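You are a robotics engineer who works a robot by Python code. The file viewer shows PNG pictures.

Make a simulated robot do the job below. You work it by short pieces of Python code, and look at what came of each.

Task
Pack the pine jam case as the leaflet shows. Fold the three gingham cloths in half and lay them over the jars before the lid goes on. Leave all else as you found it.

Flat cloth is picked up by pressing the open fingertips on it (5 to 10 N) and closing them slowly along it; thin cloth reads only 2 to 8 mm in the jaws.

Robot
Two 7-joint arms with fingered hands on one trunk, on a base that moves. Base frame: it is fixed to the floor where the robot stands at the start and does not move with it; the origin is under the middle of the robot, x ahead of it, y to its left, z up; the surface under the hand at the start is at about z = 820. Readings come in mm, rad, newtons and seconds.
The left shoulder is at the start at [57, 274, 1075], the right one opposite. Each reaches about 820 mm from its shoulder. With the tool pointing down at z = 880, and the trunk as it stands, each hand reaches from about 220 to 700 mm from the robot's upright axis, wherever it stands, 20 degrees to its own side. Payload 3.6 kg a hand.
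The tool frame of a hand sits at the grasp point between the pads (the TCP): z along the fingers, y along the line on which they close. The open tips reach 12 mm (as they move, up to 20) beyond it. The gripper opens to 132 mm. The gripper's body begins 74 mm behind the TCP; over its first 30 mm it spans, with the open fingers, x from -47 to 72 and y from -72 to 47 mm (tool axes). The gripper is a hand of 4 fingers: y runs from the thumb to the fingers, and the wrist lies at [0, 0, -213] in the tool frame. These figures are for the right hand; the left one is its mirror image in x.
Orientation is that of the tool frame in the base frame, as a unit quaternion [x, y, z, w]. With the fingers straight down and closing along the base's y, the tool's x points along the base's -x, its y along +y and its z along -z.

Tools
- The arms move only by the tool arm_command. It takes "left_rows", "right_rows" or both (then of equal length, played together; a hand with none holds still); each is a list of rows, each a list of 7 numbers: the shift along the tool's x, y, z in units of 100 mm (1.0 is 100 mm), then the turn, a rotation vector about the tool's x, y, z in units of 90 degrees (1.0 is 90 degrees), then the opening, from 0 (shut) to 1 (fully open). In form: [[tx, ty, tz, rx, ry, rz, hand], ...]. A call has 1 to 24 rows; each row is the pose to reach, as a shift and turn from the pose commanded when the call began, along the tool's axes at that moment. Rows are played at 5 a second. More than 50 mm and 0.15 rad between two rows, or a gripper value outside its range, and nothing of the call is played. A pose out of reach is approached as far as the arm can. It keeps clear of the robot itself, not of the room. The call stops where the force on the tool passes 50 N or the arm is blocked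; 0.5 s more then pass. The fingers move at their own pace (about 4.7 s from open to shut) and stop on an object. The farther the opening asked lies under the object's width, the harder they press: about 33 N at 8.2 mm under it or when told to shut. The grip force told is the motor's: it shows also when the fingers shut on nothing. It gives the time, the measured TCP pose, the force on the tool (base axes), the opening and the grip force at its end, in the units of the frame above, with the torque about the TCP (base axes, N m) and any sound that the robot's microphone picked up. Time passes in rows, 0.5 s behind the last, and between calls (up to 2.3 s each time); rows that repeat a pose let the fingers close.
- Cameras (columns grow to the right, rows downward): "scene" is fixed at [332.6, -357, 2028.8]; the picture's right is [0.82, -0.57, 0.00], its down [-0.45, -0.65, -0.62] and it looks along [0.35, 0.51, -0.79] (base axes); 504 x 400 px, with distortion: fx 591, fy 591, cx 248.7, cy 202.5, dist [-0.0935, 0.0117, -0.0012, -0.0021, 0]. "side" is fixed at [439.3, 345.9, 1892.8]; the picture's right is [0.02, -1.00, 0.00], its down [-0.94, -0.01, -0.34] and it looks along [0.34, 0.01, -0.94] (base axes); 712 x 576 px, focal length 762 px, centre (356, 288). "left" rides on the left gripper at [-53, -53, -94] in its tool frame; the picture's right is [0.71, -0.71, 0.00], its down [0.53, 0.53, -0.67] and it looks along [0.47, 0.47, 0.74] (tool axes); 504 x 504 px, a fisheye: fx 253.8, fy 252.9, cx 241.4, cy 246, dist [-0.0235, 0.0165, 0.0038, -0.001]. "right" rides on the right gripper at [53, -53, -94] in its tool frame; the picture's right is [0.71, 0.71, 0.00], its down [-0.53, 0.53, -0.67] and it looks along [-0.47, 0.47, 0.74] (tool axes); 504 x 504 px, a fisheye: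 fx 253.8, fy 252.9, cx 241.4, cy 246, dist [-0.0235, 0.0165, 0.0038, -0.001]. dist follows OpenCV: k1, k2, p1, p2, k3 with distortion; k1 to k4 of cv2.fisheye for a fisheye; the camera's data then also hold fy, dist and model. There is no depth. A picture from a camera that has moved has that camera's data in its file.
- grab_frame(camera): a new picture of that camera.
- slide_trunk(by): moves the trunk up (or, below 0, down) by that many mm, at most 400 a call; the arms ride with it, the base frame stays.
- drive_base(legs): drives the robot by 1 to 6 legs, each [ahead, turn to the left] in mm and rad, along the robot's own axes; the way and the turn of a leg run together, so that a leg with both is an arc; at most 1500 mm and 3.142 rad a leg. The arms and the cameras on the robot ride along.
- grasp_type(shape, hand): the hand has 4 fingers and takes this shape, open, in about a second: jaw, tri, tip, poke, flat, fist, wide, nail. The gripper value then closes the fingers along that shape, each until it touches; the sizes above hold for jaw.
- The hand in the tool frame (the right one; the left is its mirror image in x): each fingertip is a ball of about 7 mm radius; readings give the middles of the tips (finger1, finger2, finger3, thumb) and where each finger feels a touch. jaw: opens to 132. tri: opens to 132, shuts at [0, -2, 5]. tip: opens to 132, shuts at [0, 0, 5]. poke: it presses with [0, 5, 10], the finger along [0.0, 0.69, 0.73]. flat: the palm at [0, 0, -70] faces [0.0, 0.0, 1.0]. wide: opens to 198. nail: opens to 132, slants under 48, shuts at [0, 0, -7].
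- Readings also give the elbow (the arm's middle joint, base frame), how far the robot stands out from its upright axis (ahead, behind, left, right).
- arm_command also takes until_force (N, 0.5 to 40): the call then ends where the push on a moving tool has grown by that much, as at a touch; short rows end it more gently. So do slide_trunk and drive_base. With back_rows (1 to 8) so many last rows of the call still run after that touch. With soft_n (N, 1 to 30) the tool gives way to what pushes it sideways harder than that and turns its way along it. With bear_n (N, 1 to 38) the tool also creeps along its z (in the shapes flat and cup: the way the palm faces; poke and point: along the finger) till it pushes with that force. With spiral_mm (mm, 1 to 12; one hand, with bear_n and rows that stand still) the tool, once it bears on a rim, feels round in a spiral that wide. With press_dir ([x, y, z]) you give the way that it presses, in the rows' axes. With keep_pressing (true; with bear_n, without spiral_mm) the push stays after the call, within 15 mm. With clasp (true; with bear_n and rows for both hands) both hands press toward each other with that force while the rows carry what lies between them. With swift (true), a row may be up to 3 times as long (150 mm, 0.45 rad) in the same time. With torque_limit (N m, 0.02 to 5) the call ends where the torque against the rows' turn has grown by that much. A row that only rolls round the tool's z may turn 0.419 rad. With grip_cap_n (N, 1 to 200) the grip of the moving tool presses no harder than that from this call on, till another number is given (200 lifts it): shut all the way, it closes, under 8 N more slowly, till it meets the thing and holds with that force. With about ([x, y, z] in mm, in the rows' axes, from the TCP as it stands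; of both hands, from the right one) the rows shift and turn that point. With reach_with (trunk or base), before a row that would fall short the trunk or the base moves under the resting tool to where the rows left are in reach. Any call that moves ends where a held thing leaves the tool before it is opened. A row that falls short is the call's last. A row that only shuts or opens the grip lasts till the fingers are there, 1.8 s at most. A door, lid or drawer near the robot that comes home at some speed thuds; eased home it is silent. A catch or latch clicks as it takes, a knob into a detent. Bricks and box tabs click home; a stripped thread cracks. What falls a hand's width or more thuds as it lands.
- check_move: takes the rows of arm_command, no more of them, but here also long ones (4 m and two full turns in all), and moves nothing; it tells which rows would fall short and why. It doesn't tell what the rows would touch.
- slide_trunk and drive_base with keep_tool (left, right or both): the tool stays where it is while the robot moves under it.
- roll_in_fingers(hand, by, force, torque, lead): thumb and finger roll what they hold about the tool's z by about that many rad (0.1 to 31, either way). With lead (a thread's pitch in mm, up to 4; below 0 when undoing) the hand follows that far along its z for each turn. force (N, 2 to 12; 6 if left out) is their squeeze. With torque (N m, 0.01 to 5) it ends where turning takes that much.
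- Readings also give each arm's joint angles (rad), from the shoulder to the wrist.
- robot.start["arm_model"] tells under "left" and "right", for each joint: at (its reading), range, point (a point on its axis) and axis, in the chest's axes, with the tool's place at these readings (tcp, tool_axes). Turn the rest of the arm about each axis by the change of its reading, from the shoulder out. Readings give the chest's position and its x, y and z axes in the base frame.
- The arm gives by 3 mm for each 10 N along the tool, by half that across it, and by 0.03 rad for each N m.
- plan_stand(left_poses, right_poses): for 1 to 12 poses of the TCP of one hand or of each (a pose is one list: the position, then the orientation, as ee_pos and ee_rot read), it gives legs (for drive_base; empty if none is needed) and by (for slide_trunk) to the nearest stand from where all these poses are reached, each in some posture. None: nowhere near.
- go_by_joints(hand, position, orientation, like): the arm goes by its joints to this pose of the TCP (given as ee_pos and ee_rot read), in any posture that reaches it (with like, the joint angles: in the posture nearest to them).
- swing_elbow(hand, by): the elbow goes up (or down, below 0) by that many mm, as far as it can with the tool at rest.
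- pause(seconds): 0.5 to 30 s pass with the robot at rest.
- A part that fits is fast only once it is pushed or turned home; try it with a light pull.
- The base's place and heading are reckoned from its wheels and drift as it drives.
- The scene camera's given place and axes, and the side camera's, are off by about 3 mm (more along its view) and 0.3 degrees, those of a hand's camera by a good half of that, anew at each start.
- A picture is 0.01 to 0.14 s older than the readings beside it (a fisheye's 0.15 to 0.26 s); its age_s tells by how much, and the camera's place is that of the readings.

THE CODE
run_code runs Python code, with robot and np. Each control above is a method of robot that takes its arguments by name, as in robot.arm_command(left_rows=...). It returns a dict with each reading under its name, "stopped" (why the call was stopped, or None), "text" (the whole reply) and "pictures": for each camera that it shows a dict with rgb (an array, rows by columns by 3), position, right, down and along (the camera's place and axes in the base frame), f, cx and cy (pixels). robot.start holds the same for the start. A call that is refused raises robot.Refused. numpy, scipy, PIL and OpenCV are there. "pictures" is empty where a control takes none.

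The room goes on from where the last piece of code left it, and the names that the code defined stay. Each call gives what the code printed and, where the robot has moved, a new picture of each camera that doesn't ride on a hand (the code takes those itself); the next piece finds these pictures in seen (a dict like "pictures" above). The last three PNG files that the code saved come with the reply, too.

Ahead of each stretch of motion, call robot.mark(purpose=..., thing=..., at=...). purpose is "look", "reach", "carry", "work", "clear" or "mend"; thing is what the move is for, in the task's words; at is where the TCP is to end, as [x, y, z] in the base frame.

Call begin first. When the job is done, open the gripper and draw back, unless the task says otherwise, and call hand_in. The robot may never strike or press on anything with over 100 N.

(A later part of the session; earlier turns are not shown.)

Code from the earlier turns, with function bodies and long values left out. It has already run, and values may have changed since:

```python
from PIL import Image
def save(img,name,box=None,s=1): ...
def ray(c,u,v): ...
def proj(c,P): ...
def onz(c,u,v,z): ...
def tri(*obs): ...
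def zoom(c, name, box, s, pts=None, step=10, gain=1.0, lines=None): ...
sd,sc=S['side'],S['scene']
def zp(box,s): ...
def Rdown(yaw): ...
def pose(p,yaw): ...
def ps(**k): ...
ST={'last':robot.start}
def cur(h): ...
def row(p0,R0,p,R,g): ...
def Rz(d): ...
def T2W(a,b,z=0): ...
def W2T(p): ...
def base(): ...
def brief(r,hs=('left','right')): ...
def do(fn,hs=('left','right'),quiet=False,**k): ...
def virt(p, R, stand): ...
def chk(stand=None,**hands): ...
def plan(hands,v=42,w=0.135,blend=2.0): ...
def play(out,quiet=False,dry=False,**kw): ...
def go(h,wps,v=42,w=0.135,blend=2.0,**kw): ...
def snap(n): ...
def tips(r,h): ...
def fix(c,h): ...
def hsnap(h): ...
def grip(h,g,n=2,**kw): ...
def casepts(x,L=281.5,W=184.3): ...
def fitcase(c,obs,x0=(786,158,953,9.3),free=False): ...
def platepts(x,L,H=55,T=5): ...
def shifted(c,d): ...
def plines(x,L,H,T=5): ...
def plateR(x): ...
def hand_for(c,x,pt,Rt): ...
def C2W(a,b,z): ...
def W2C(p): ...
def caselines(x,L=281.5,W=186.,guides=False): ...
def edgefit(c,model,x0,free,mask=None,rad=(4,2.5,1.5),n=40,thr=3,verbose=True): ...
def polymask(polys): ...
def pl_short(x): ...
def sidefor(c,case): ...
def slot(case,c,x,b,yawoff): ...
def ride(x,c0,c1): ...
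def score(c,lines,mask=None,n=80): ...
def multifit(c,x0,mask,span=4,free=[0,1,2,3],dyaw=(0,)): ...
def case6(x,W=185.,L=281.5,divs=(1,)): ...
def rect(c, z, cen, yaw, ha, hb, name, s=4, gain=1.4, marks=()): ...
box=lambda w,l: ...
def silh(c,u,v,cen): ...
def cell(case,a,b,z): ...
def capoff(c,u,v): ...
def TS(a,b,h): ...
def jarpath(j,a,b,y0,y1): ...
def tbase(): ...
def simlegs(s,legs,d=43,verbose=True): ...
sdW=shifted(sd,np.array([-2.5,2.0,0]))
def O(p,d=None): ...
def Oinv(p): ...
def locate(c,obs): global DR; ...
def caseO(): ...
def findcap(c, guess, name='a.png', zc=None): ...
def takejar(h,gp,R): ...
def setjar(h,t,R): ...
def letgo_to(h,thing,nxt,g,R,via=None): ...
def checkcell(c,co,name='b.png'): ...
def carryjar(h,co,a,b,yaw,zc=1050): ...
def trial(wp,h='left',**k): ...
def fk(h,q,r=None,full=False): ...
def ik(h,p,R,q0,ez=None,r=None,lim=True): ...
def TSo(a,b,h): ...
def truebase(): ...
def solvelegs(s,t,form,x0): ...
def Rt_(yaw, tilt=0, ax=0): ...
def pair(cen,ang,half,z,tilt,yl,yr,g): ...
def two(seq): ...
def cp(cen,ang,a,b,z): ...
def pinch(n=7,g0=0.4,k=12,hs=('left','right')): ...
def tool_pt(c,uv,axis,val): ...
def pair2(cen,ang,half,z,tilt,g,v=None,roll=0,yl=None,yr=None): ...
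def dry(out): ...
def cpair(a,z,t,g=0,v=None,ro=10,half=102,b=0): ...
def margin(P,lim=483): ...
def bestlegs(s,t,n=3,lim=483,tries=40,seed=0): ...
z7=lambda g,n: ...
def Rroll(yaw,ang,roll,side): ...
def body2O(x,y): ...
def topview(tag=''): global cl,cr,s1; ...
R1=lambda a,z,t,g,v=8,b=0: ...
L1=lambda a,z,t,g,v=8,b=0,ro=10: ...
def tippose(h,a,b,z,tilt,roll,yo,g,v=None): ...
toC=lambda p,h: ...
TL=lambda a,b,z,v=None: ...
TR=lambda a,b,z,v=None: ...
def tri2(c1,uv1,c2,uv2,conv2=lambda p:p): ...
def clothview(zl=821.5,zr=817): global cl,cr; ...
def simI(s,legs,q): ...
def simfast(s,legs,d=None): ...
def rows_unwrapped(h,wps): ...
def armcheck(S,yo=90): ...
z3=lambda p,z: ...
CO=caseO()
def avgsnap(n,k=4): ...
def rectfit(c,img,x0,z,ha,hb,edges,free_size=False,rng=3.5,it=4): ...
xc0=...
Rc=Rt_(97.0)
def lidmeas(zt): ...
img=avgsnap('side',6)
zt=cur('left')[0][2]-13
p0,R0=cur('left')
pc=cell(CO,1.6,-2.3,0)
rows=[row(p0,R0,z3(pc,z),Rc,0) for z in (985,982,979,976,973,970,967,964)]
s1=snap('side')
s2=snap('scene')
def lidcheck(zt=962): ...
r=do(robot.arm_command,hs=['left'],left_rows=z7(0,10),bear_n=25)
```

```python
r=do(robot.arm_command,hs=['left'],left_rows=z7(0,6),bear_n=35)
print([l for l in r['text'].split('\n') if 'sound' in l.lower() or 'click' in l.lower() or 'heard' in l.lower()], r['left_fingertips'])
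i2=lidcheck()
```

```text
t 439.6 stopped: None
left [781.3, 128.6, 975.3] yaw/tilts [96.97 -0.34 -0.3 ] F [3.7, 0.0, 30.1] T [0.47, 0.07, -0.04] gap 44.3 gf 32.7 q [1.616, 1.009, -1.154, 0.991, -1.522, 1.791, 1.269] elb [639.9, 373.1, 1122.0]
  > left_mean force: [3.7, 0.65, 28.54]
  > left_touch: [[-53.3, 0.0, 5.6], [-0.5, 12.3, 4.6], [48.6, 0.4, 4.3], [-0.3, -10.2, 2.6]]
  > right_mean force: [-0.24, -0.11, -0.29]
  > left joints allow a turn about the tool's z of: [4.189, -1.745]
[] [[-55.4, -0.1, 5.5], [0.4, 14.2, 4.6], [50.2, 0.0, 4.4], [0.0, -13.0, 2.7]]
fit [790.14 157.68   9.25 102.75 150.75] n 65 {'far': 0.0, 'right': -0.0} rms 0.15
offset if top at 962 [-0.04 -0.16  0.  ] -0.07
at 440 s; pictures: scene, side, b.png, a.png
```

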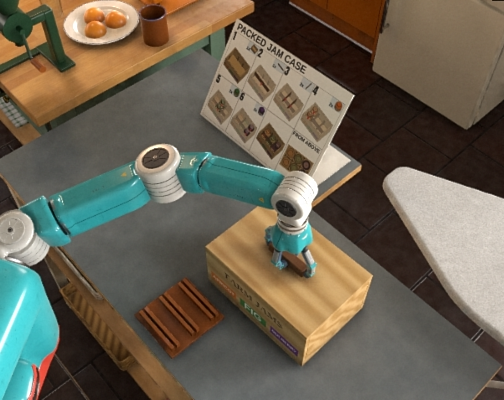

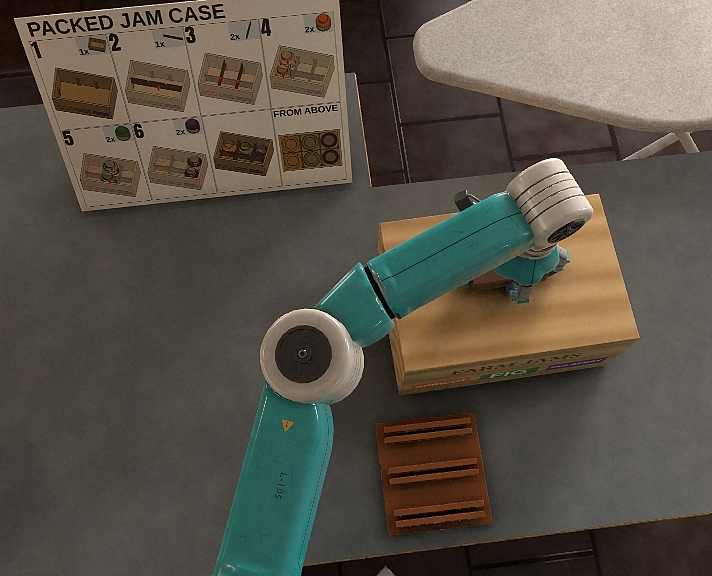

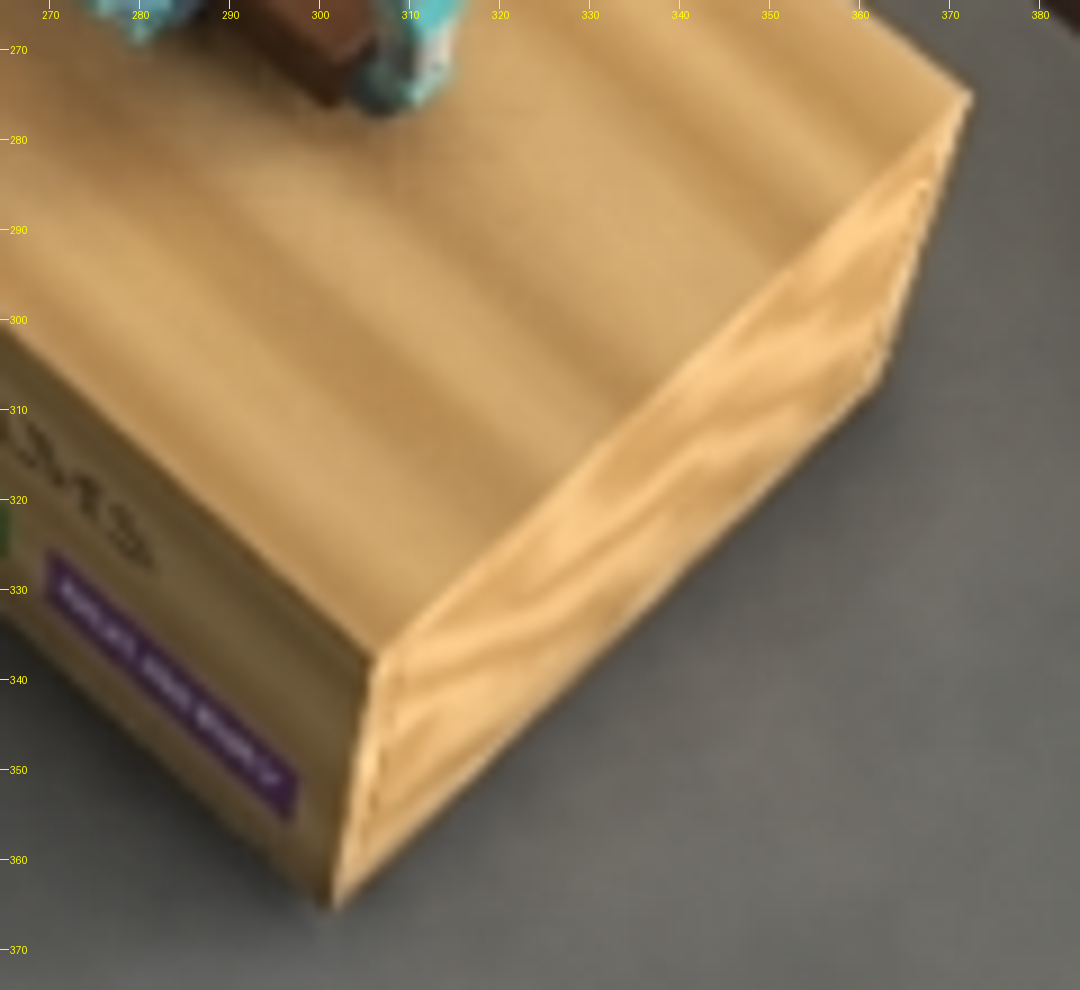

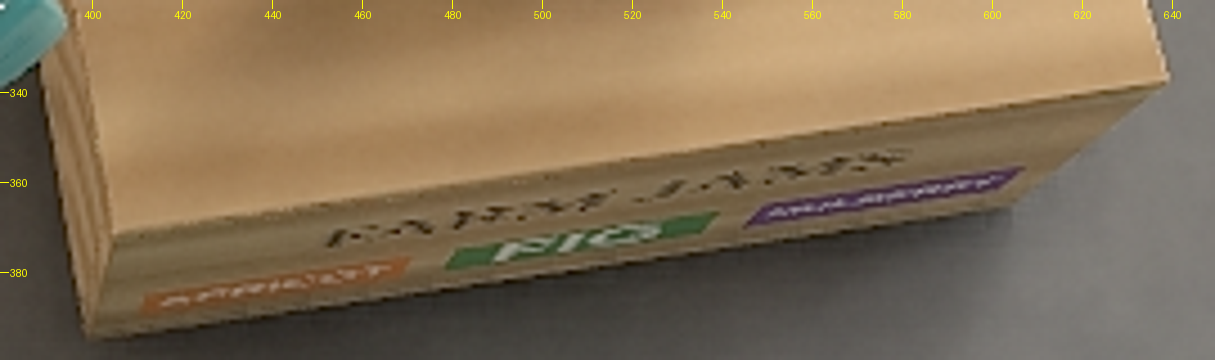

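```python
r=do(robot.pause,seconds=0.5,hs=['left'])
e=O(T2W(600,230,1060))
robot.mark(purpose='clear',thing='lid',at=[float(x) for x in e])
fz=r['left_wrist_force'][2];up=max(0,fz)*0.3/100
r=do(robot.arm_command,hs=['left'],left_rows=[[0,0,-up,0,0,0,0.0]]*(1 if fz>5 else 0)+[[0,0,-up,0,0,0,0.95]]*2);ST['g_left']=0.95
print(r['left_fingertips'],r.get('left_touch'))
ft=np.array(r['left_fingertips'])
if not r['stopped'] and r['left_finger_force']<3 and min(abs(ft[0,0]),abs(ft[2,0]))>60:
    p0,R0=cur('left')
    out=plan({'left':[(p0+[0,0,40],R0,1.0,16),(e,Rt_(70),1.0,36)],'right':[(cur('right')[0],cur('right')[1],0.75),(cur('right')[0],cur('right')[1],1.0)]},blend=2)
    t=dry(out);print(t)
    if t.startswith('every'): r=play(out)
    i3=lidcheck()
```

```text
t 440.1 stopped: None
left [781.3, 128.6, 975.3] yaw/tilts [96.97 -0.34 -0.3 ] F [3.6, 0.1, 30.0] T [0.46, 0.07, -0.04] gap 44.3 gf 32.9 q [1.616, 1.009, -1.154, 0.991, -1.522, 1.791, 1.269] elb [639.9, 373.1, 1122.0]
  > left_mean force: [3.71, 0.16, 30.11]
  > left_touch: [[-52.6, 0.1, 4.3], [0.0, 12.2, 3.8], [47.6, -0.7, 4.9], [0.4, -10.3, 3.6]]
  > right_mean force: [-0.24, -0.1, -0.26]
t 442.3 stopped: None
left [779.1, 128.0, 978.7] yaw/tilts [96.81 -0.19 -0.48] F [-1.7, 0.8, 24.7] T [0.09, 0.47, -0.03] gap 125.6 gf 13.9 q [1.62, 1.009, -1.152, 0.995, -1.515, 1.796, 1.269] elb [639.9, 373.1, 1123.0]
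  > left_mean force: [0.09, 0.39, 13.87]
  > left_touch: [[-62.3, 1.0, 14.7], [-2.0, 61.8, 14.4], [58.6, 1.1, 16.3], -]
  > right_mean force: [-0.35, -0.19, -0.34]
  > left joints allow a turn about the tool's z of: [4.189, -1.745]
[[-58.9, 0.4, 9.9], [-0.1, 55.7, 9.3], [55.3, 0.1, 9.8], [0.1, -52.9, 9.7]] [[-62.3, 1.0, 14.7], [-2.0, 61.8, 14.4], [58.6, 1.1, 16.3], None]
at 442 s; pictures: scene, side
```

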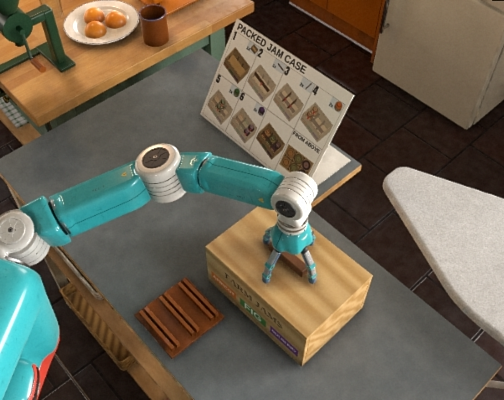

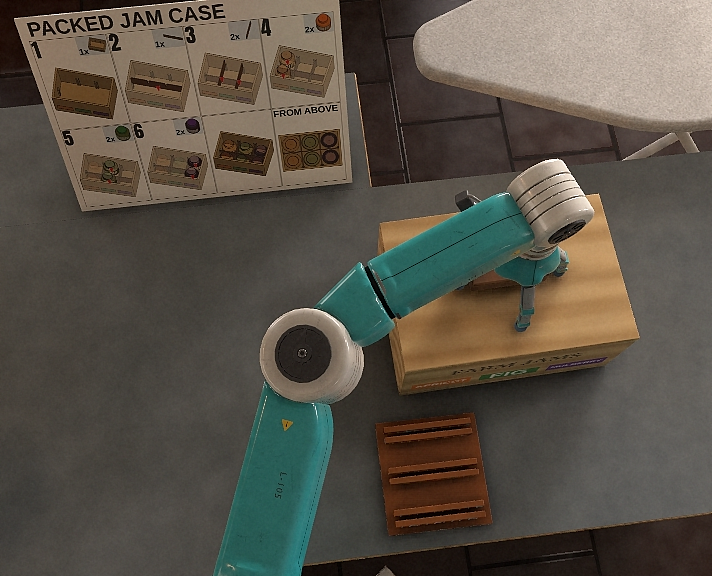

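```python
p0,R0=cur('left')
r=do(robot.arm_command,hs=['left'],left_rows=[[0,0,-.06,0,0,0,1.0],[0,0,-.13,0,0,0,1.0],[0,0,-.25,0,0,0,1.0],[0,0,-.42,0,0,0,1.0]]);ST['g_left']=1.0
print(r['left_fingertips'],r.get('left_touch'))
if not r['stopped'] and abs(r['left_wrist_force'][2])<2:
    pr,Rr_=cur('right')
    out=plan({'left':[(e,Rt_(70),1.0,36)],'right':[(pr,Rr_,1.0)]},blend=2)
    t=dry(out);print(t)
    if t.startswith('every'): r=play(out)
    img=avgsnap('side',6)
    xl=rectfit(sdW,img,(xc0[0],xc0[1],xc0[2]),962,102.75,150.75,[('far',(-.95,.95)),('right',(-.95,.95))],rng=2)
    print('lid offset',Rz(-xc0[2]).apply([xl[0]-xc0[0],xl[1]-xc0[1],0]).round(2),round(xl[2]-xc0[2],2))
    Image.fromarray(np.hstack([sd['rgb'],img.astype(np.uint8)])).save('a.png')
    im2=avgsnap('scene',4);Image.fromarray(np.hstack([sc['rgb'],im2.astype(np.uint8)])).resize((1512,600),Image.BICUBIC).save('b.png')
```

```text
t 444.2 stopped: None
left [782.2, 128.3, 1005.8] yaw/tilts [96.97 -0.08  0.09] F [0.0, -0.2, 0.2] T [0.03, -0.03, -0.02] gap 131.4 gf 0.1 q [1.684, 0.988, -1.157, 0.92, -1.52, 1.857, 1.237] elb [633.8, 363.9, 1138.1]
  > left joints allow a turn about the tool's z of: [4.189, -1.745]
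[[-72.9, -0.1, 4.8], [0.2, 73.3, 5.5], [72.6, 0.5, 5.3], [0.0, -73.1, 4.3]] None
every row is in reach
rows 10
t 446.6 stopped: None
left [557.7, 290.8, 1060.5] yaw/tilts [69.8  -0.03  0.16] F [0.0, -0.1, -0.1] T [0.03, -0.02, -0.02] gap 131.0 gf 0.0 q [1.689, 1.62, -0.925, 2.152, -0.967, 1.871, 1.506] elb [611.0, 557.0, 1174.9]
right [193.5, -157.6, 1030.0] yaw/tilts [-116.24   -0.1     0.06] F [-0.1, -0.2, -0.3] T [0.04, -0.01, 0.0] gap 132.0 gf 0.0 q [1.873, 1.307, -1.251, 1.997, 2.051, -1.703, 0.794] elb [-84.0, -227.2, 1193.1]
  > left joints allow a turn about the tool's z of: [4.538, -1.571]
  > right joints allow a turn about the tool's z of: [2.269, -3.84]
fit [790.24 157.66   9.27 102.75 150.75] n 94 {'far': -0.0, 'right': -0.0} rms 0.14
lid offset [ 0.05 -0.2   0.  ] -0.05
at 447 s; pictures: scene, side, a.png, b.png
```

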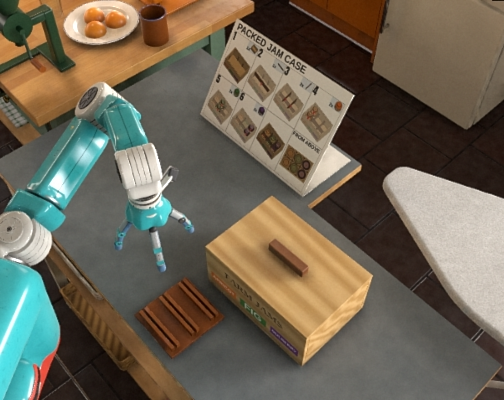

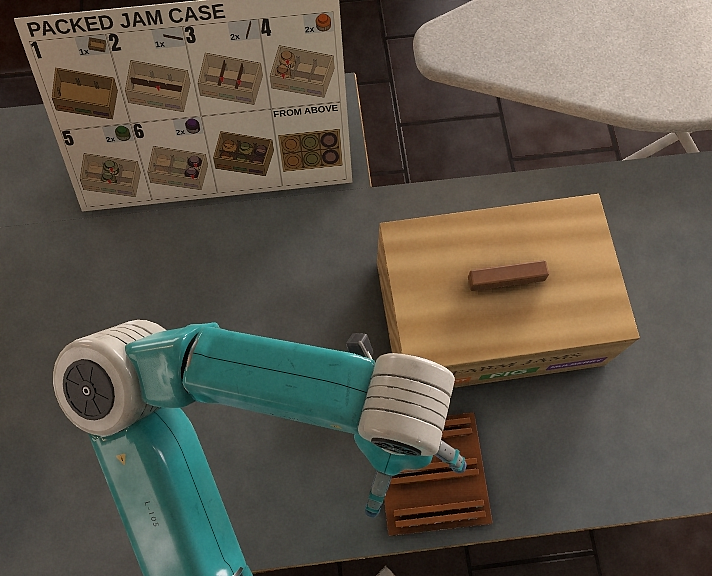

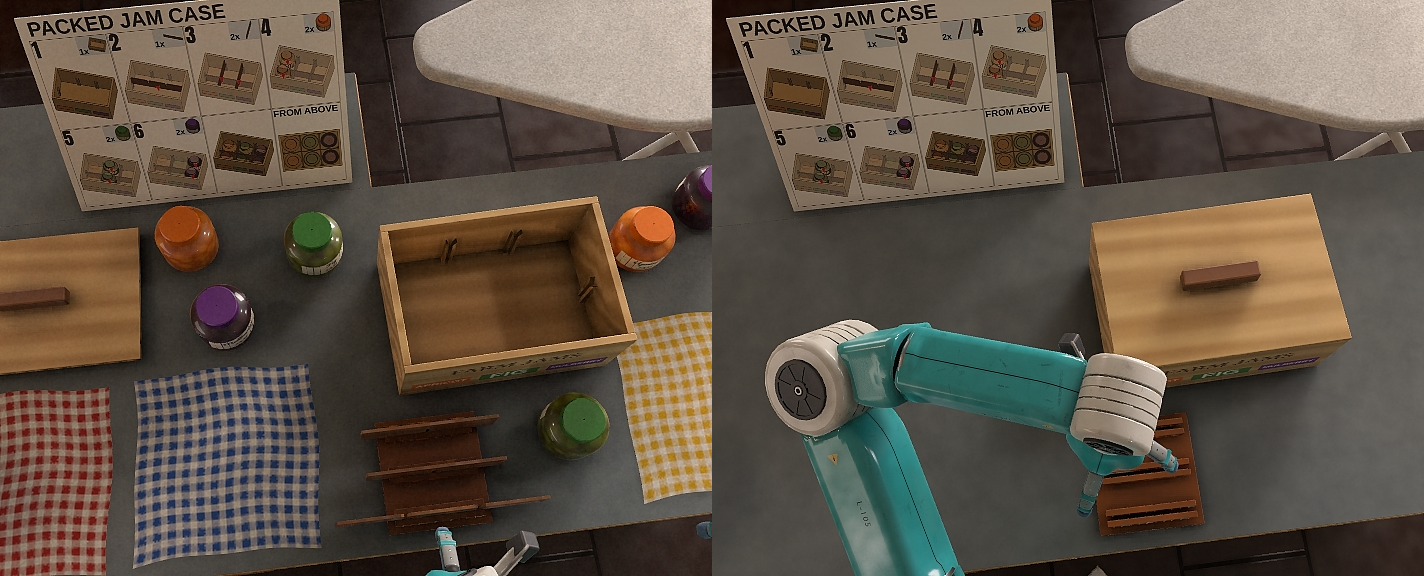

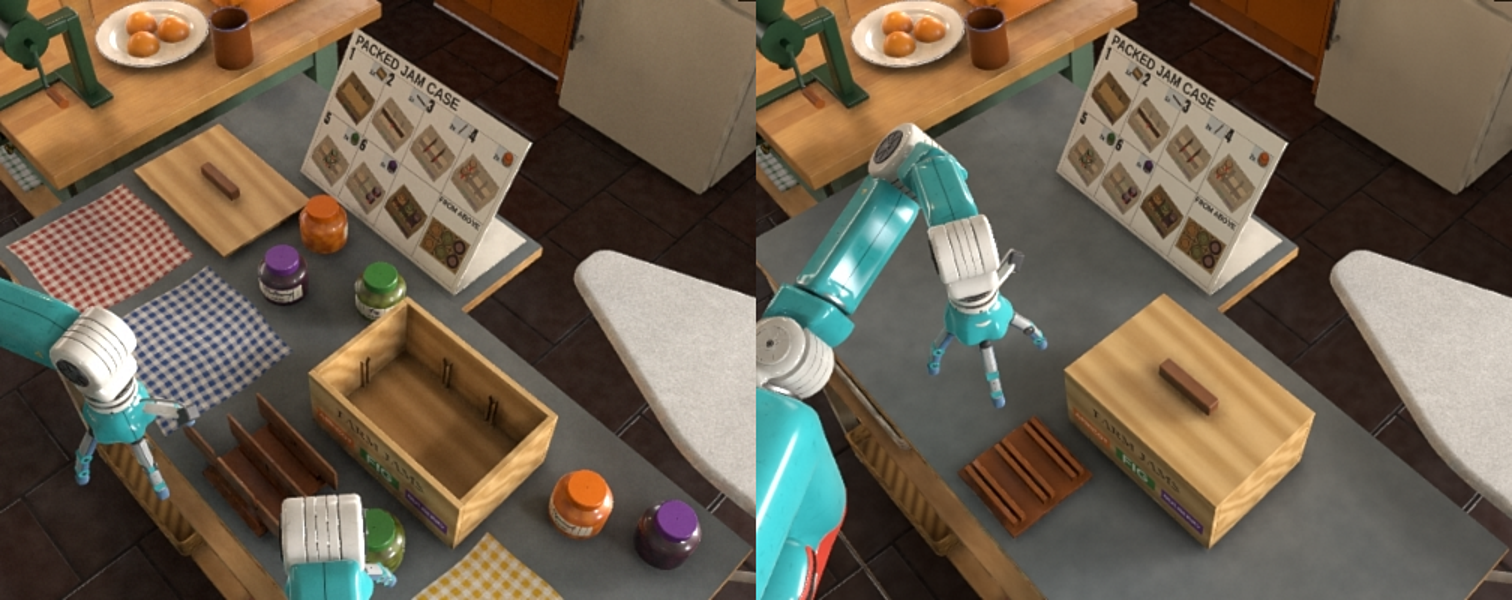

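Request:
hand_in()

```text
Handed in.
```

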